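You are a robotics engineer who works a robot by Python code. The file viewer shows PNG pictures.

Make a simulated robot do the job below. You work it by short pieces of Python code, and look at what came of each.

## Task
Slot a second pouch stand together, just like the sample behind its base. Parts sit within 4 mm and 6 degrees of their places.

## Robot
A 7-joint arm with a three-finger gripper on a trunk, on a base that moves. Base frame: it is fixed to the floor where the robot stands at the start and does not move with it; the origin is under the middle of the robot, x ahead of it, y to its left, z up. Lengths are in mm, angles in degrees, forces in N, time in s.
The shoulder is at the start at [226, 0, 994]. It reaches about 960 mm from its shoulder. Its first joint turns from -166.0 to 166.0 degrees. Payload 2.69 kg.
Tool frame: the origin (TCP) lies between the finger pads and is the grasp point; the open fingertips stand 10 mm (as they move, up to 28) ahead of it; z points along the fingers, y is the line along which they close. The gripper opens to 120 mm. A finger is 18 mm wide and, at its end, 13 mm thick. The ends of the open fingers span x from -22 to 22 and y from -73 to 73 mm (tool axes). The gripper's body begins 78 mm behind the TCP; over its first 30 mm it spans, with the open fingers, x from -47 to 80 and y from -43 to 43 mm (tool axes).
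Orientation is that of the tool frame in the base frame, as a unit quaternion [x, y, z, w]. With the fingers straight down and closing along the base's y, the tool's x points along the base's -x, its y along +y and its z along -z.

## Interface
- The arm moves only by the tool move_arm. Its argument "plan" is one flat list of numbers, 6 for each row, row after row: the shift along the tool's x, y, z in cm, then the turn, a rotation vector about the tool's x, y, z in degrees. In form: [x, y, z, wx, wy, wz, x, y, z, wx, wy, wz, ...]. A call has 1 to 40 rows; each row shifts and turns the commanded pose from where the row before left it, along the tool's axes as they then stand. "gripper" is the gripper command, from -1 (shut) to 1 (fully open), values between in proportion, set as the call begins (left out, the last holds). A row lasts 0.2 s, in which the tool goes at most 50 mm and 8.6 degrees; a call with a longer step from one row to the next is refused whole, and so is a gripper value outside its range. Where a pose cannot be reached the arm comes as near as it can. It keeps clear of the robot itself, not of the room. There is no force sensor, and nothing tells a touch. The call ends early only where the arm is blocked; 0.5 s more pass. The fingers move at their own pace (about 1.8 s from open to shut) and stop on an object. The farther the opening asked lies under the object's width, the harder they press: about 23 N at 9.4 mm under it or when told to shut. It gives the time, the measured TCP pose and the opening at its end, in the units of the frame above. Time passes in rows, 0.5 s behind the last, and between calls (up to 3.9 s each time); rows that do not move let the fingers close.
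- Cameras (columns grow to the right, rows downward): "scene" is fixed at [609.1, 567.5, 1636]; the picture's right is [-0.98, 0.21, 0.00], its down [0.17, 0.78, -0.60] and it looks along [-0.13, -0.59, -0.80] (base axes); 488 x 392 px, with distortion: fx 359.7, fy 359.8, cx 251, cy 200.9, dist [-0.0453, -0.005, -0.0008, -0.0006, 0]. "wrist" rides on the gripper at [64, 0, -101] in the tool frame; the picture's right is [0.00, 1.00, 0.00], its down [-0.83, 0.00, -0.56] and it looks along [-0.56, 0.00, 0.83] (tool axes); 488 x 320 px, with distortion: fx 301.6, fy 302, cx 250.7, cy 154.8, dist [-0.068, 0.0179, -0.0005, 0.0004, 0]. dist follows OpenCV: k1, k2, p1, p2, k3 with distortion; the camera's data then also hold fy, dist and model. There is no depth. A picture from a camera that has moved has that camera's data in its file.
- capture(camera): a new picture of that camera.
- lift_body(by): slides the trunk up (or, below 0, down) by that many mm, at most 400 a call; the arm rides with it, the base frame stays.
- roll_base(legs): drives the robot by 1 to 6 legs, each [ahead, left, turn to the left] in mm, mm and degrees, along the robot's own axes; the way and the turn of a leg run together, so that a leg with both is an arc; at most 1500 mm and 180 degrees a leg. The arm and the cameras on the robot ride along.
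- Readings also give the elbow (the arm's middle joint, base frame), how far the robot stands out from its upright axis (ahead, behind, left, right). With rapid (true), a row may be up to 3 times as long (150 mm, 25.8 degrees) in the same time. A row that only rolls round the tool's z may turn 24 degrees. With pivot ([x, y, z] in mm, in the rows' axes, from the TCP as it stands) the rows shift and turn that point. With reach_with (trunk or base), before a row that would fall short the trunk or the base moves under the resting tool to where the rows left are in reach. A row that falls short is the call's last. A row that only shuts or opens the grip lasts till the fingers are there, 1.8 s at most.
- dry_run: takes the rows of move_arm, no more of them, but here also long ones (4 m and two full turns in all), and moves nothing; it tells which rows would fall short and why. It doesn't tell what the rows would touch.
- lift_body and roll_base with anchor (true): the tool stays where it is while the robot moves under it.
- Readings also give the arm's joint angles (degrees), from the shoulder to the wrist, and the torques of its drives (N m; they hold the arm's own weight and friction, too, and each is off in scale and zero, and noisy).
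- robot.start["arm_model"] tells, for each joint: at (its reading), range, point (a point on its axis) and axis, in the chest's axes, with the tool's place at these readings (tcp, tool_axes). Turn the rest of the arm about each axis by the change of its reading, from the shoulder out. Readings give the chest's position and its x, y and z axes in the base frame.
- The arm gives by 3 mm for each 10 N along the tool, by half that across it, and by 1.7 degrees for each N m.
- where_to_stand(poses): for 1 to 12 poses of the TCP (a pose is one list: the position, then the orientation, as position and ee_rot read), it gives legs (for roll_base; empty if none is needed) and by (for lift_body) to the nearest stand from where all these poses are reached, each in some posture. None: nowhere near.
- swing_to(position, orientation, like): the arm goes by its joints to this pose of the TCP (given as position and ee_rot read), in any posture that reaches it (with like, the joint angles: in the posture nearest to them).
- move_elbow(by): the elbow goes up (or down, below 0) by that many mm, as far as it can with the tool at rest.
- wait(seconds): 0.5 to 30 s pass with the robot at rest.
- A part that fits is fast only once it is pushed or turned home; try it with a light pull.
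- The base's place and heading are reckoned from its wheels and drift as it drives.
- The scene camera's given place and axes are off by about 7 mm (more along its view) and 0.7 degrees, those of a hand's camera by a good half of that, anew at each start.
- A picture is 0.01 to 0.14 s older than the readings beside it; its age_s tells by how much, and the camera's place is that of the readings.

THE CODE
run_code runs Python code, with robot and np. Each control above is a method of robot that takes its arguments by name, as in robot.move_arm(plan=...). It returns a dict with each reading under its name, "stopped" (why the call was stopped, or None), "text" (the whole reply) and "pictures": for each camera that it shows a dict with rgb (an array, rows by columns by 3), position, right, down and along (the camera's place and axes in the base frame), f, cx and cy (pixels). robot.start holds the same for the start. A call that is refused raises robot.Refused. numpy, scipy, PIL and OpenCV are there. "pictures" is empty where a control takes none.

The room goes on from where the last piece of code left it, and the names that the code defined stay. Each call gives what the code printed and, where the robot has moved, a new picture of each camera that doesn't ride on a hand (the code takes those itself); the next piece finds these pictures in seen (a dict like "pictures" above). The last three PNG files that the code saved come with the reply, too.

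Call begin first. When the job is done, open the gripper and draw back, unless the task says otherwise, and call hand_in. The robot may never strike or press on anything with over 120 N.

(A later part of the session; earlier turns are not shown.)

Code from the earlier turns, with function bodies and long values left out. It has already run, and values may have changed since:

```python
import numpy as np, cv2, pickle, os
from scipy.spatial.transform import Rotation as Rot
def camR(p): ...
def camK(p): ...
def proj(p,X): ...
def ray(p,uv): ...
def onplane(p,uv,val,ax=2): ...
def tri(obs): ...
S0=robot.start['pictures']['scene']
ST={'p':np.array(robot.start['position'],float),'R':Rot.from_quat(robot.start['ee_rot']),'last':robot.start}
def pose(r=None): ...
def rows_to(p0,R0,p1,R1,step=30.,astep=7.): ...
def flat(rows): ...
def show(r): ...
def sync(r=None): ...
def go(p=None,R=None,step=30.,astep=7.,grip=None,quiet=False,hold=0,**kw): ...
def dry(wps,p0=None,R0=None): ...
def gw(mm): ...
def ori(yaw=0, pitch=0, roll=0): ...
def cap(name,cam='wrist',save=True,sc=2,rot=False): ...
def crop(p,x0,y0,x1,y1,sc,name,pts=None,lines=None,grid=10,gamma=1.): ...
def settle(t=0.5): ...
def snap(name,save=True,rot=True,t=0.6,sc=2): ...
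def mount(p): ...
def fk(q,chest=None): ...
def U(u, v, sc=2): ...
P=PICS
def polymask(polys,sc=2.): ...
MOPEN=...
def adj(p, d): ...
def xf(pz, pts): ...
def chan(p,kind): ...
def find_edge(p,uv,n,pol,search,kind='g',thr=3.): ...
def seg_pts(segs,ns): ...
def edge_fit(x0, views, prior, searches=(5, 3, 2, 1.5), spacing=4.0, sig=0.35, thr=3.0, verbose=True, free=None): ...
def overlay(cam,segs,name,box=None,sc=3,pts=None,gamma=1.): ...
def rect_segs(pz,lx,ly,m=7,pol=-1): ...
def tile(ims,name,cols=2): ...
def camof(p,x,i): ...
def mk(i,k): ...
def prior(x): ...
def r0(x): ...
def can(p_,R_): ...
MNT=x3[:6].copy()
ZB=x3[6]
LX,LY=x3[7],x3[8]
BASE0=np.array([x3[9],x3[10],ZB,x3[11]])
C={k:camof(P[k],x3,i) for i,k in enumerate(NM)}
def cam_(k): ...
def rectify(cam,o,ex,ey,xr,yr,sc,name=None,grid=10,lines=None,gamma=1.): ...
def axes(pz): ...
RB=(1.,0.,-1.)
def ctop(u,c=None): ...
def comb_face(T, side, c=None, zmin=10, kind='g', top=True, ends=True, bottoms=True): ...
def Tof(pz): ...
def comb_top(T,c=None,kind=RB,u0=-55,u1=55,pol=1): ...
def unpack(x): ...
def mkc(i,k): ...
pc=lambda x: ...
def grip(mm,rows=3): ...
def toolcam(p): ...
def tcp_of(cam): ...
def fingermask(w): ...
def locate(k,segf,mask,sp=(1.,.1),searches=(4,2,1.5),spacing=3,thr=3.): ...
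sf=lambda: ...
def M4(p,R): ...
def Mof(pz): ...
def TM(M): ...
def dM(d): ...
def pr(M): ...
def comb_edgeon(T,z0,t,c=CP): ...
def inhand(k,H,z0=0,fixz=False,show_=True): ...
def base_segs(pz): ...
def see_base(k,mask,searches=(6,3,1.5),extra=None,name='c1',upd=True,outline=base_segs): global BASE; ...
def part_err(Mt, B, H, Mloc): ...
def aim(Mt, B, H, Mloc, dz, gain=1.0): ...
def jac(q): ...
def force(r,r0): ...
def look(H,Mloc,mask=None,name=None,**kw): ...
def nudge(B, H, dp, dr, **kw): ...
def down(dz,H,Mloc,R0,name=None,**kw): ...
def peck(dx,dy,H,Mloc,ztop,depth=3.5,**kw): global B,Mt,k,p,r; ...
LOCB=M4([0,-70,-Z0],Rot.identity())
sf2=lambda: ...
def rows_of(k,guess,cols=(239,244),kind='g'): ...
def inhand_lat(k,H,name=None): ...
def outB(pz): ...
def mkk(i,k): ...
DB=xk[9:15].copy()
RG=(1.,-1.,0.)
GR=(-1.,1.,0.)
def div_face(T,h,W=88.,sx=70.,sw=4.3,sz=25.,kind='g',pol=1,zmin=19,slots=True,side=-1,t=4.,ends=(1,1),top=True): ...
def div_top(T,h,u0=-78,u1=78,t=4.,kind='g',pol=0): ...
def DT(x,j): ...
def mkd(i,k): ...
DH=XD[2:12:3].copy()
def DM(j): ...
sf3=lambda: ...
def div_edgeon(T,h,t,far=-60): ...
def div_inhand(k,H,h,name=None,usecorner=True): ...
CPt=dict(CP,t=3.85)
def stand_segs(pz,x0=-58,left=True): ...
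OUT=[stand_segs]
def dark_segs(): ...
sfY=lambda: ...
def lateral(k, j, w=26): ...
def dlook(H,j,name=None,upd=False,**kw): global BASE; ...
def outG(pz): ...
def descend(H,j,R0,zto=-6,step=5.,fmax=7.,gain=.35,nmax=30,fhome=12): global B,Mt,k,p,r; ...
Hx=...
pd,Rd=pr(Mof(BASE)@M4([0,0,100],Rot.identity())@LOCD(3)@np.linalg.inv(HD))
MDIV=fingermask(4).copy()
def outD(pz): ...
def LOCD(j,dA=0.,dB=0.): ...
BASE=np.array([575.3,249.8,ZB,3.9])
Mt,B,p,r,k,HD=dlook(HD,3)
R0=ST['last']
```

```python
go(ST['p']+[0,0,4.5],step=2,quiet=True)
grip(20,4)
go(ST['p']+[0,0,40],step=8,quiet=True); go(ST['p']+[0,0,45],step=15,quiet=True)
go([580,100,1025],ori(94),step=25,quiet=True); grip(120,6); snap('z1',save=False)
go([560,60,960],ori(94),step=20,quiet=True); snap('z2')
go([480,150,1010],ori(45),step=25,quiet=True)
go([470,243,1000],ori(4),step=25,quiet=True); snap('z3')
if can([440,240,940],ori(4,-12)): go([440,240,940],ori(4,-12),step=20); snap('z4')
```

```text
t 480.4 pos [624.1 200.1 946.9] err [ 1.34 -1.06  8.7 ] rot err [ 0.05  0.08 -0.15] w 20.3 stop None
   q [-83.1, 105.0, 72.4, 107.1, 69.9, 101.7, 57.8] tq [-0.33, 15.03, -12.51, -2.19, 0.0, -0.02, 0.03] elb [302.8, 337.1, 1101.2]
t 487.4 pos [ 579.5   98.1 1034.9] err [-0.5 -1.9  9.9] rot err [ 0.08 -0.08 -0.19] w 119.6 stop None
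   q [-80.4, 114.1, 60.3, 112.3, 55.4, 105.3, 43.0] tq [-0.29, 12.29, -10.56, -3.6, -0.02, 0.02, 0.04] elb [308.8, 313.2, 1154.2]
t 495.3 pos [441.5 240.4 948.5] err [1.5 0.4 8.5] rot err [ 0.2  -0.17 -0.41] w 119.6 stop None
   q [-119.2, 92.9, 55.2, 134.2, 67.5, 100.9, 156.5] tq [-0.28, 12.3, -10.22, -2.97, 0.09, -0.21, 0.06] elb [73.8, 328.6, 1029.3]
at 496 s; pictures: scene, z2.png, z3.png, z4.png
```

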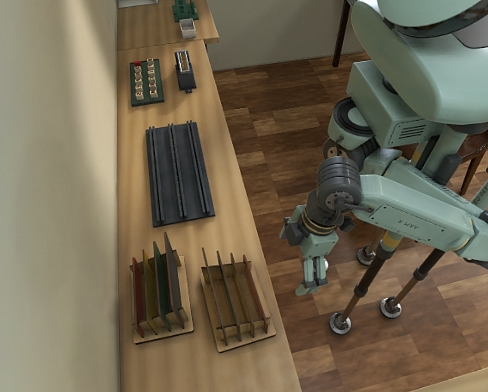

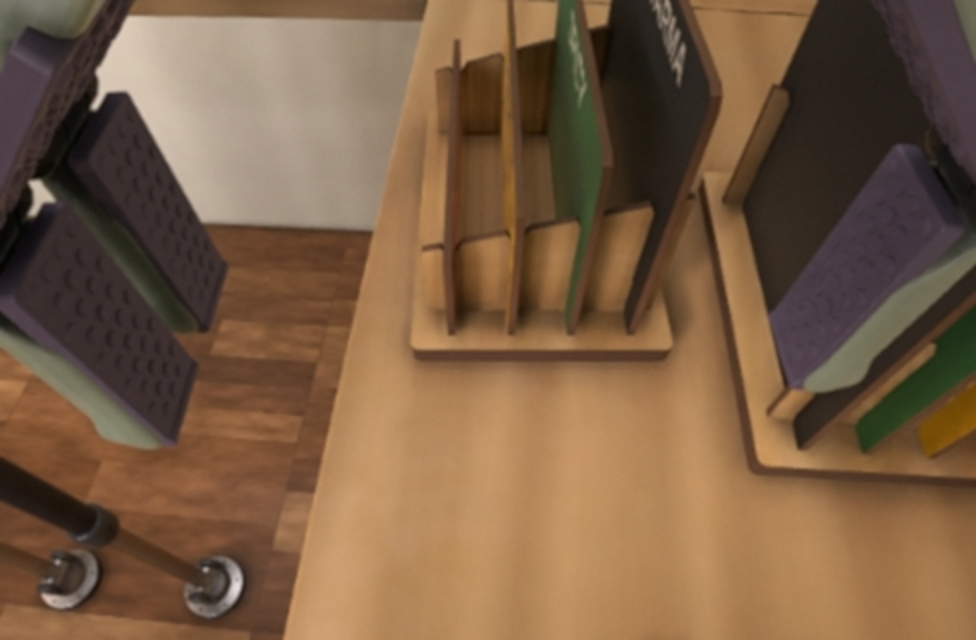

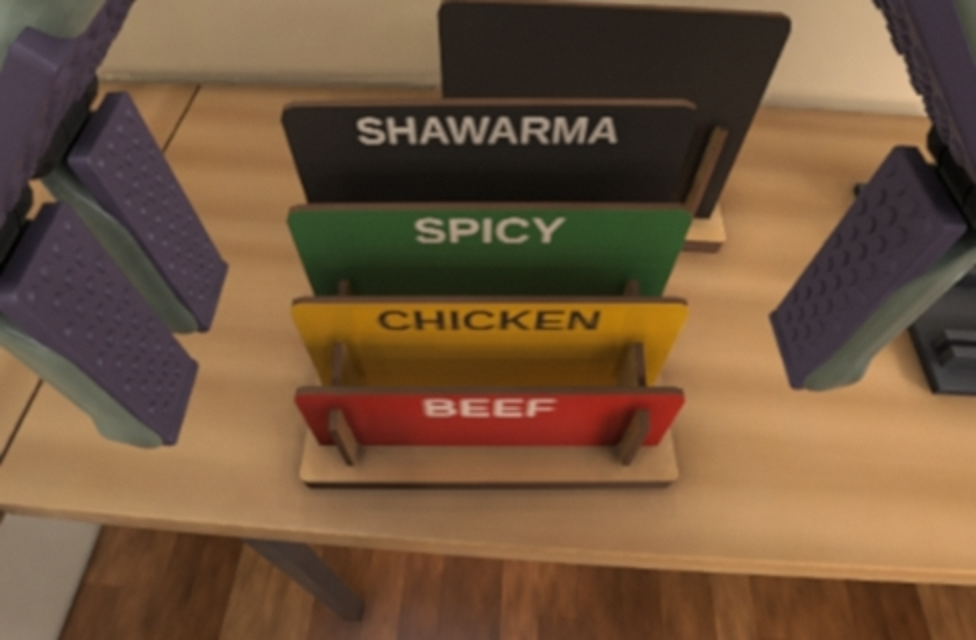

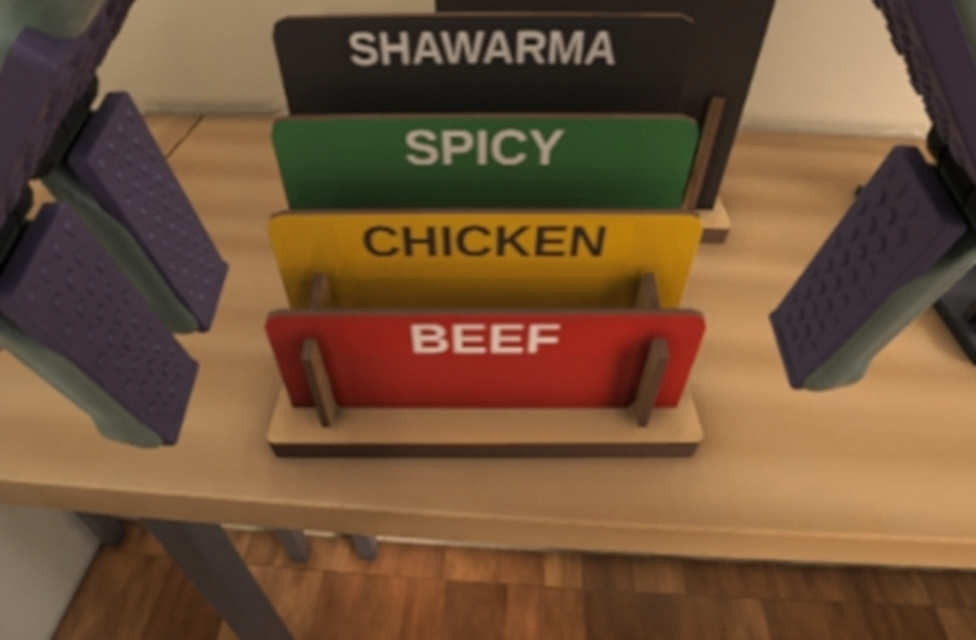

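```python
ks=['z1','z2','z3','z4']
YK=(.5,.5,-1.); kinds=[RG,YK,GR,'g']
def dT(x,j):
    d=x[3+5*j:8+5*j]; return TM(Mof([x[0],x[1],ZB,x[2]])@M4([-45+30*j,d[0],d[1]],Rot.from_rotvec(np.radians(d[2:5])))@M4([0,0,0],Rot.from_euler('z',-90,degrees=True)))
def mkz(i,k):
    def f(x):
        pz=np.array([x[0],x[1],ZB,x[2]]); cam=adj(P[k],MNT+x[23+6*i:29+6*i]); T=TM(Mof(pz)); s=[]
        if k in('z3','z4'):
            s+=[base_segs(pz)[3],(T((-60,-LY/2,0)),T((-50,-LY/2,0)),-1),(T((-50,LY/2,0)),T((-60,LY/2,0)),-1)]
            for j in range(3): s+=div_face(dT(x,j),DH[j],W=88.11,kind=kinds[j],slots=False,zmin=[8,DH[1]-35,DH[2]-35][j])
            s+=[(dT(x,3)((-78,2,DH[3])),dT(x,3)((0,2,DH[3])),0,RB),(dT(x,3)((-88.1,-2,112)),dT(x,3)((-88.1,-2,130)),0,'g'),(dT(x,3)((20,-2,DH[3])),dT(x,3)((78,-2,DH[3])),0,RB)]
        else:
            s+=[base_segs(pz)[0],(T((-LX/2,-75,0)),T((-LX/2,-90,0)),-1),(T((-LX/2,60,0)),T((-LX/2,-10,0)),-1)]
            s+=[(dT(x,0)((-60,-2,DH[0])),dT(x,0)((60,-2,DH[0])),0,'g'),(dT(x,1)((-60,2,DH[1])),dT(x,1)((60,2,DH[1])),0,'g'),(dT(x,2)((-60,2,DH[2])),dT(x,2)((78,2,DH[2])),0,'g'),(dT(x,3)((-60,2,DH[3])),dT(x,3)((78,2,DH[3])),0,'g')]
            for j in range(4): s+=[(dT(x,j)((88,-1,0)),dT(x,j)((88,1,0)),0,'g'),(dT(x,j)((88,2,3)),dT(x,j)((88,2,25)),0,'g')]
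        return cam,s
    return f
vw=[(P[k],mkz(i,k),MOPEN) for i,k in enumerate(ks)]
xz=np.r_[575.8,250.4,4.2,np.zeros(20),np.zeros(24)]
xz,sd,data,rs=edge_fit(xz,vw,lambda x:np.r_[(x[23:].reshape(-1,6)/[.6,.6,.6,.06,.06,.06]).ravel(),x[3:23]/3],searches=(3,2,1.5),spacing=2,thr=1.5)
print('base',xz[:3],'from start',np.hypot(*(xz[:2]-BASE0[:2])))
print('dy dz rx ry rz\n',xz[3:23].reshape(4,5)); print(sd[3:23].reshape(4,5)); print('tops',DH+xz[4:23:5])
tile([overlay(*vw[i][1](xz),None,box=(100,60,400,320),sc=3,pts=data[i][2]) for i in range(4)],'c1',2)
# the sample with the same model, turned by 180 degrees
SM=Mof([747,194.5,ZB,180.05]); ss=[]
for j in range(4):
    T=TM(SM@M4([-45+30*j,0,0],Rot.from_euler('z',-90,degrees=True))); h=DH[j]+xz[4+5*j]
    ss+=div_top(T,h)+[(T((sx*88,2,0)),T((sx*88,2,h-8))) for sx in (-1,1)]
ss+=rect_segs([747,194.5,ZB,0],LX,LY)
tile([overlay(C['b6'],ss,None,box=(100,60,400,320),sc=3,gamma=.7),overlay(cam_('z2'),ss,None,box=(0,60,300,320),sc=3,gamma=.7)],'c2',2)
```

```text
fit n/rms [(388, 0.4), (330, 0.21), (465, 0.22), (497, 0.22)]
base [576.9  249.49   4.15] from start 31.622982200496935
dy dz rx ry rz
 [[ 0.02 -0.33 -0.08 -0.17 -0.28]
 [ 0.08 -0.26  0.02 -0.18 -0.34]
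 [-0.07  1.05 -0.1  -0.16 -0.36]
 [-0.13 -0.07 -0.17 -0.01 -0.05]]
[[0.15 0.15 0.12 0.08 0.09]
 [0.17 0.17 0.11 0.08 0.09]
 [0.19 0.18 0.1  0.08 0.1 ]
 [0.24 0.21 0.1  0.1  0.12]]
tops [ 58.57  84.93 110.58 139.94]
at 496 s; pictures: c1.png, c2.png
```

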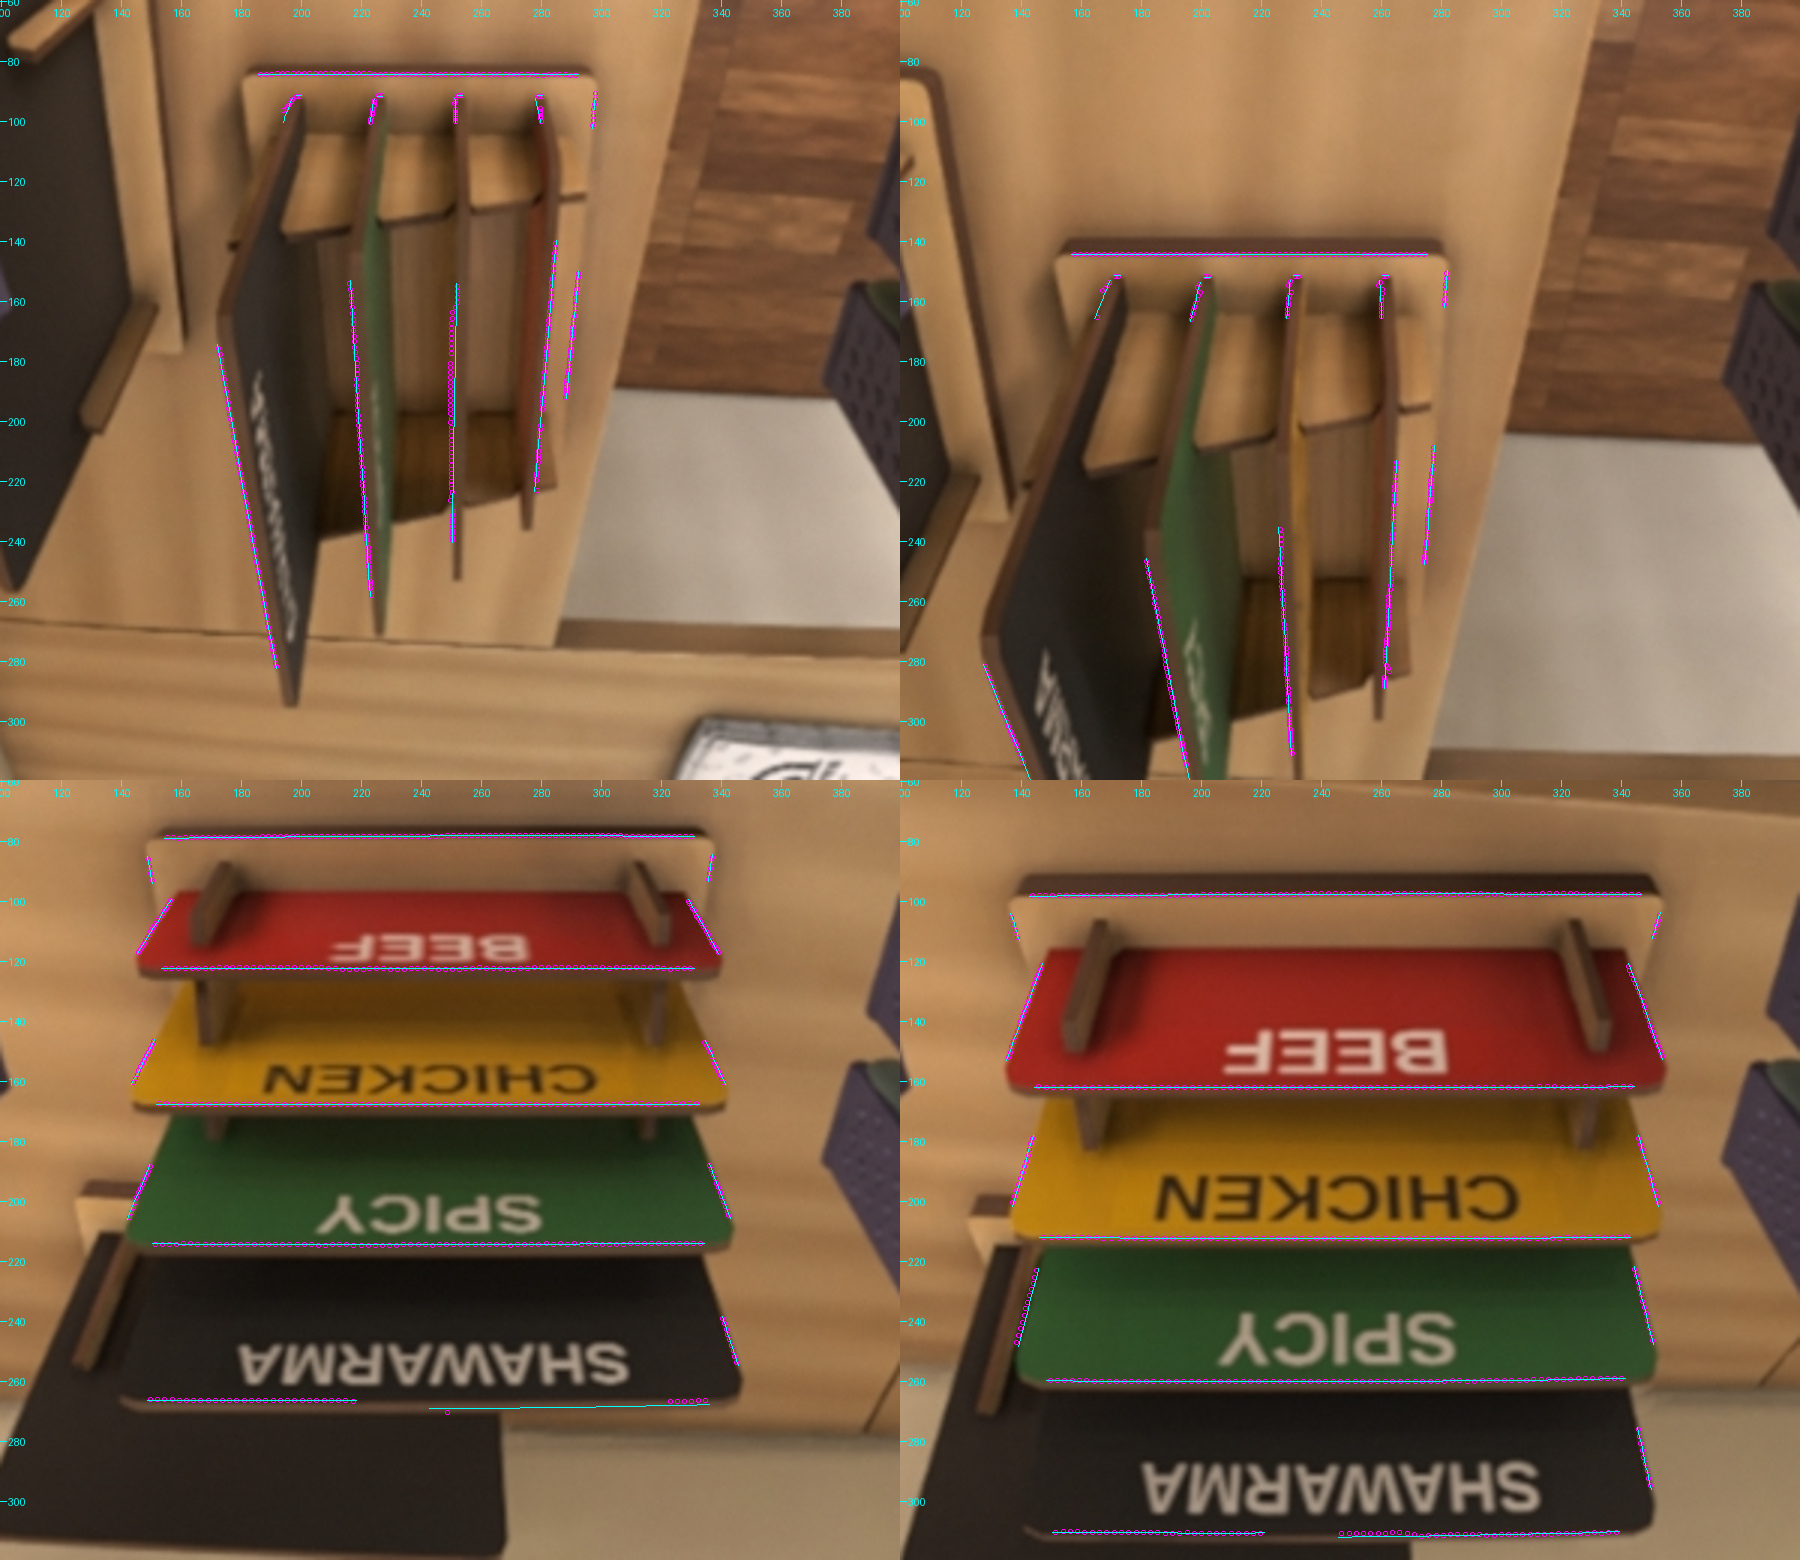

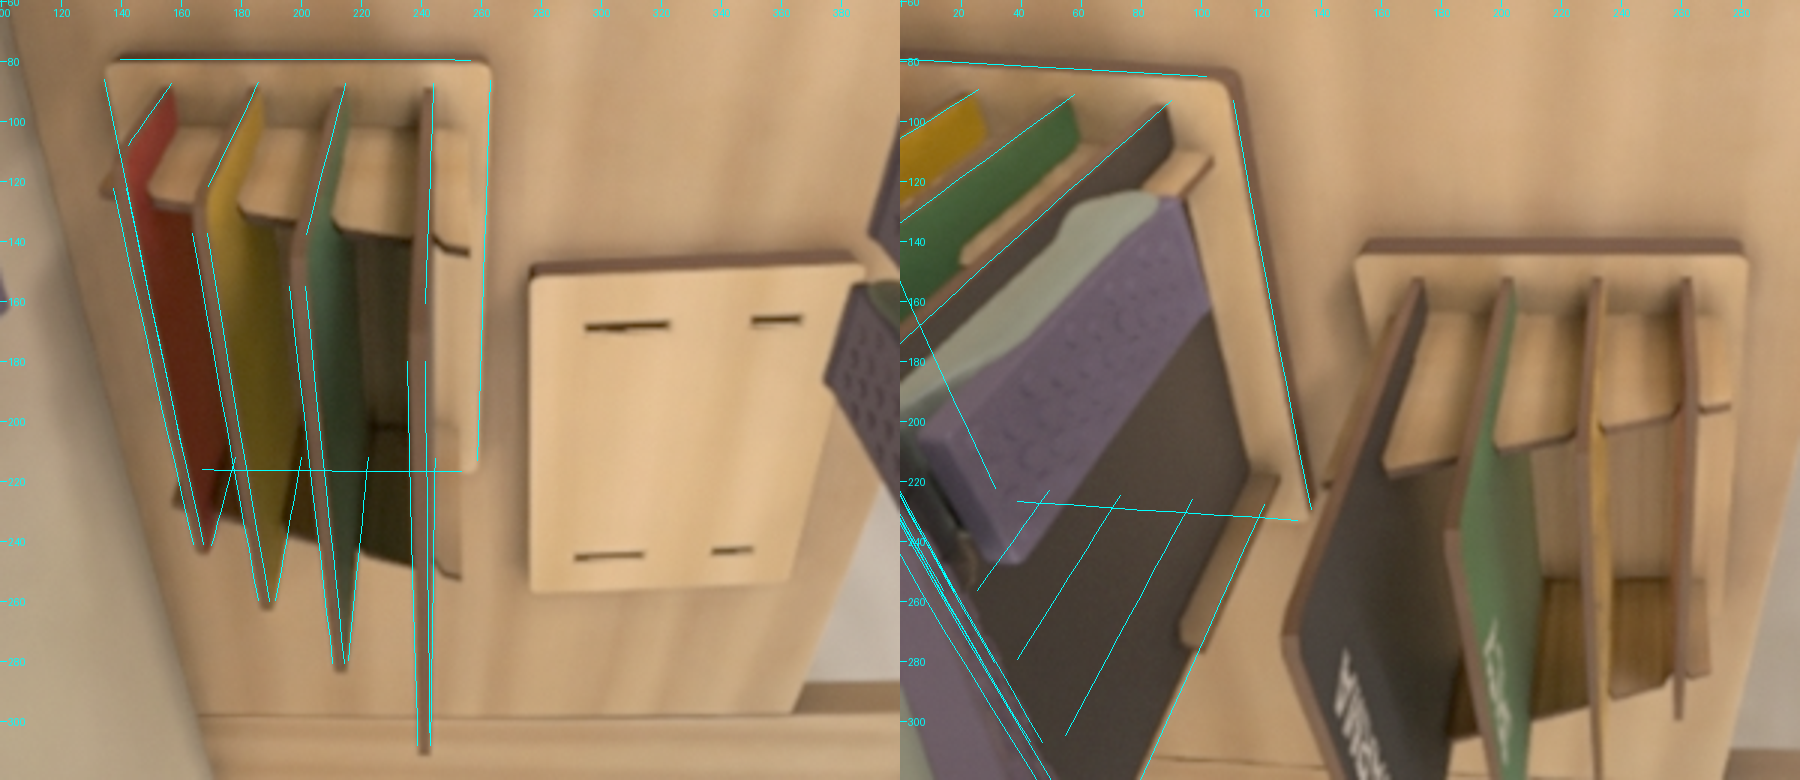

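```python
go([435,200,1010],ori(0),step=25,quiet=True)
go([435,-100,1015],ori(0),step=30)
r_=settle(3); s=cap('fin',cam='scene',save=False)
tile([crop(S0,100,0,310,392,3,None,grid=0),crop(s,100,0,310,392,3,None,grid=0)],'c1',2)
```

```text
t 499.7 pos [ 435.3 -101.1 1024.5] err [ 0.3 -1.1  9.5] rot err [ 0.34  0.   -0.23] w 119.6 stop None
   q [-58.0, 117.2, 45.6, 132.7, 40.1, 98.9, 90.3] tq [-0.7, 8.23, -7.44, -4.97, -0.04, 0.0, 0.0] elb [411.6, 251.4, 1180.7]
at 503 s; pictures: scene, c1.png
```

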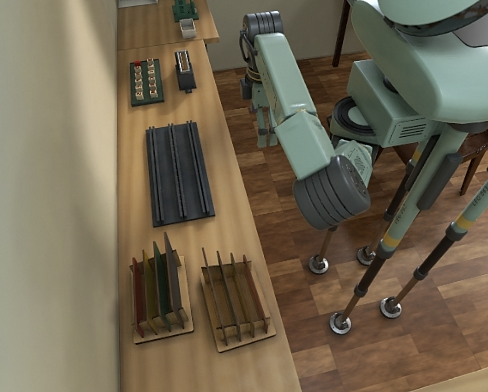

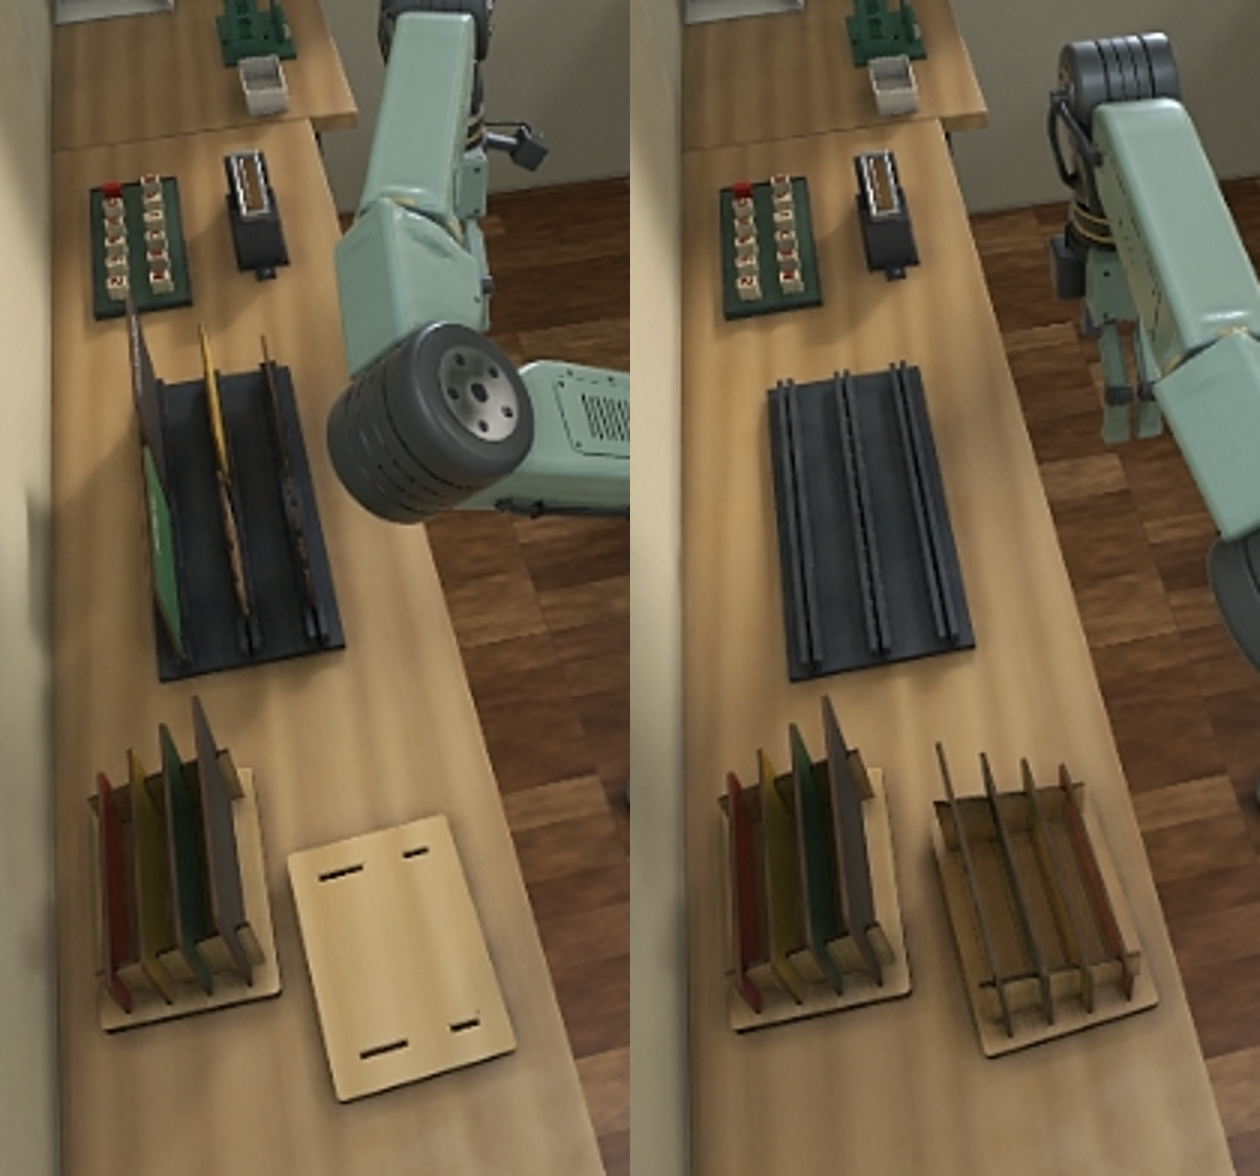

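Request:
hand_in()

```text
Handed in.
```

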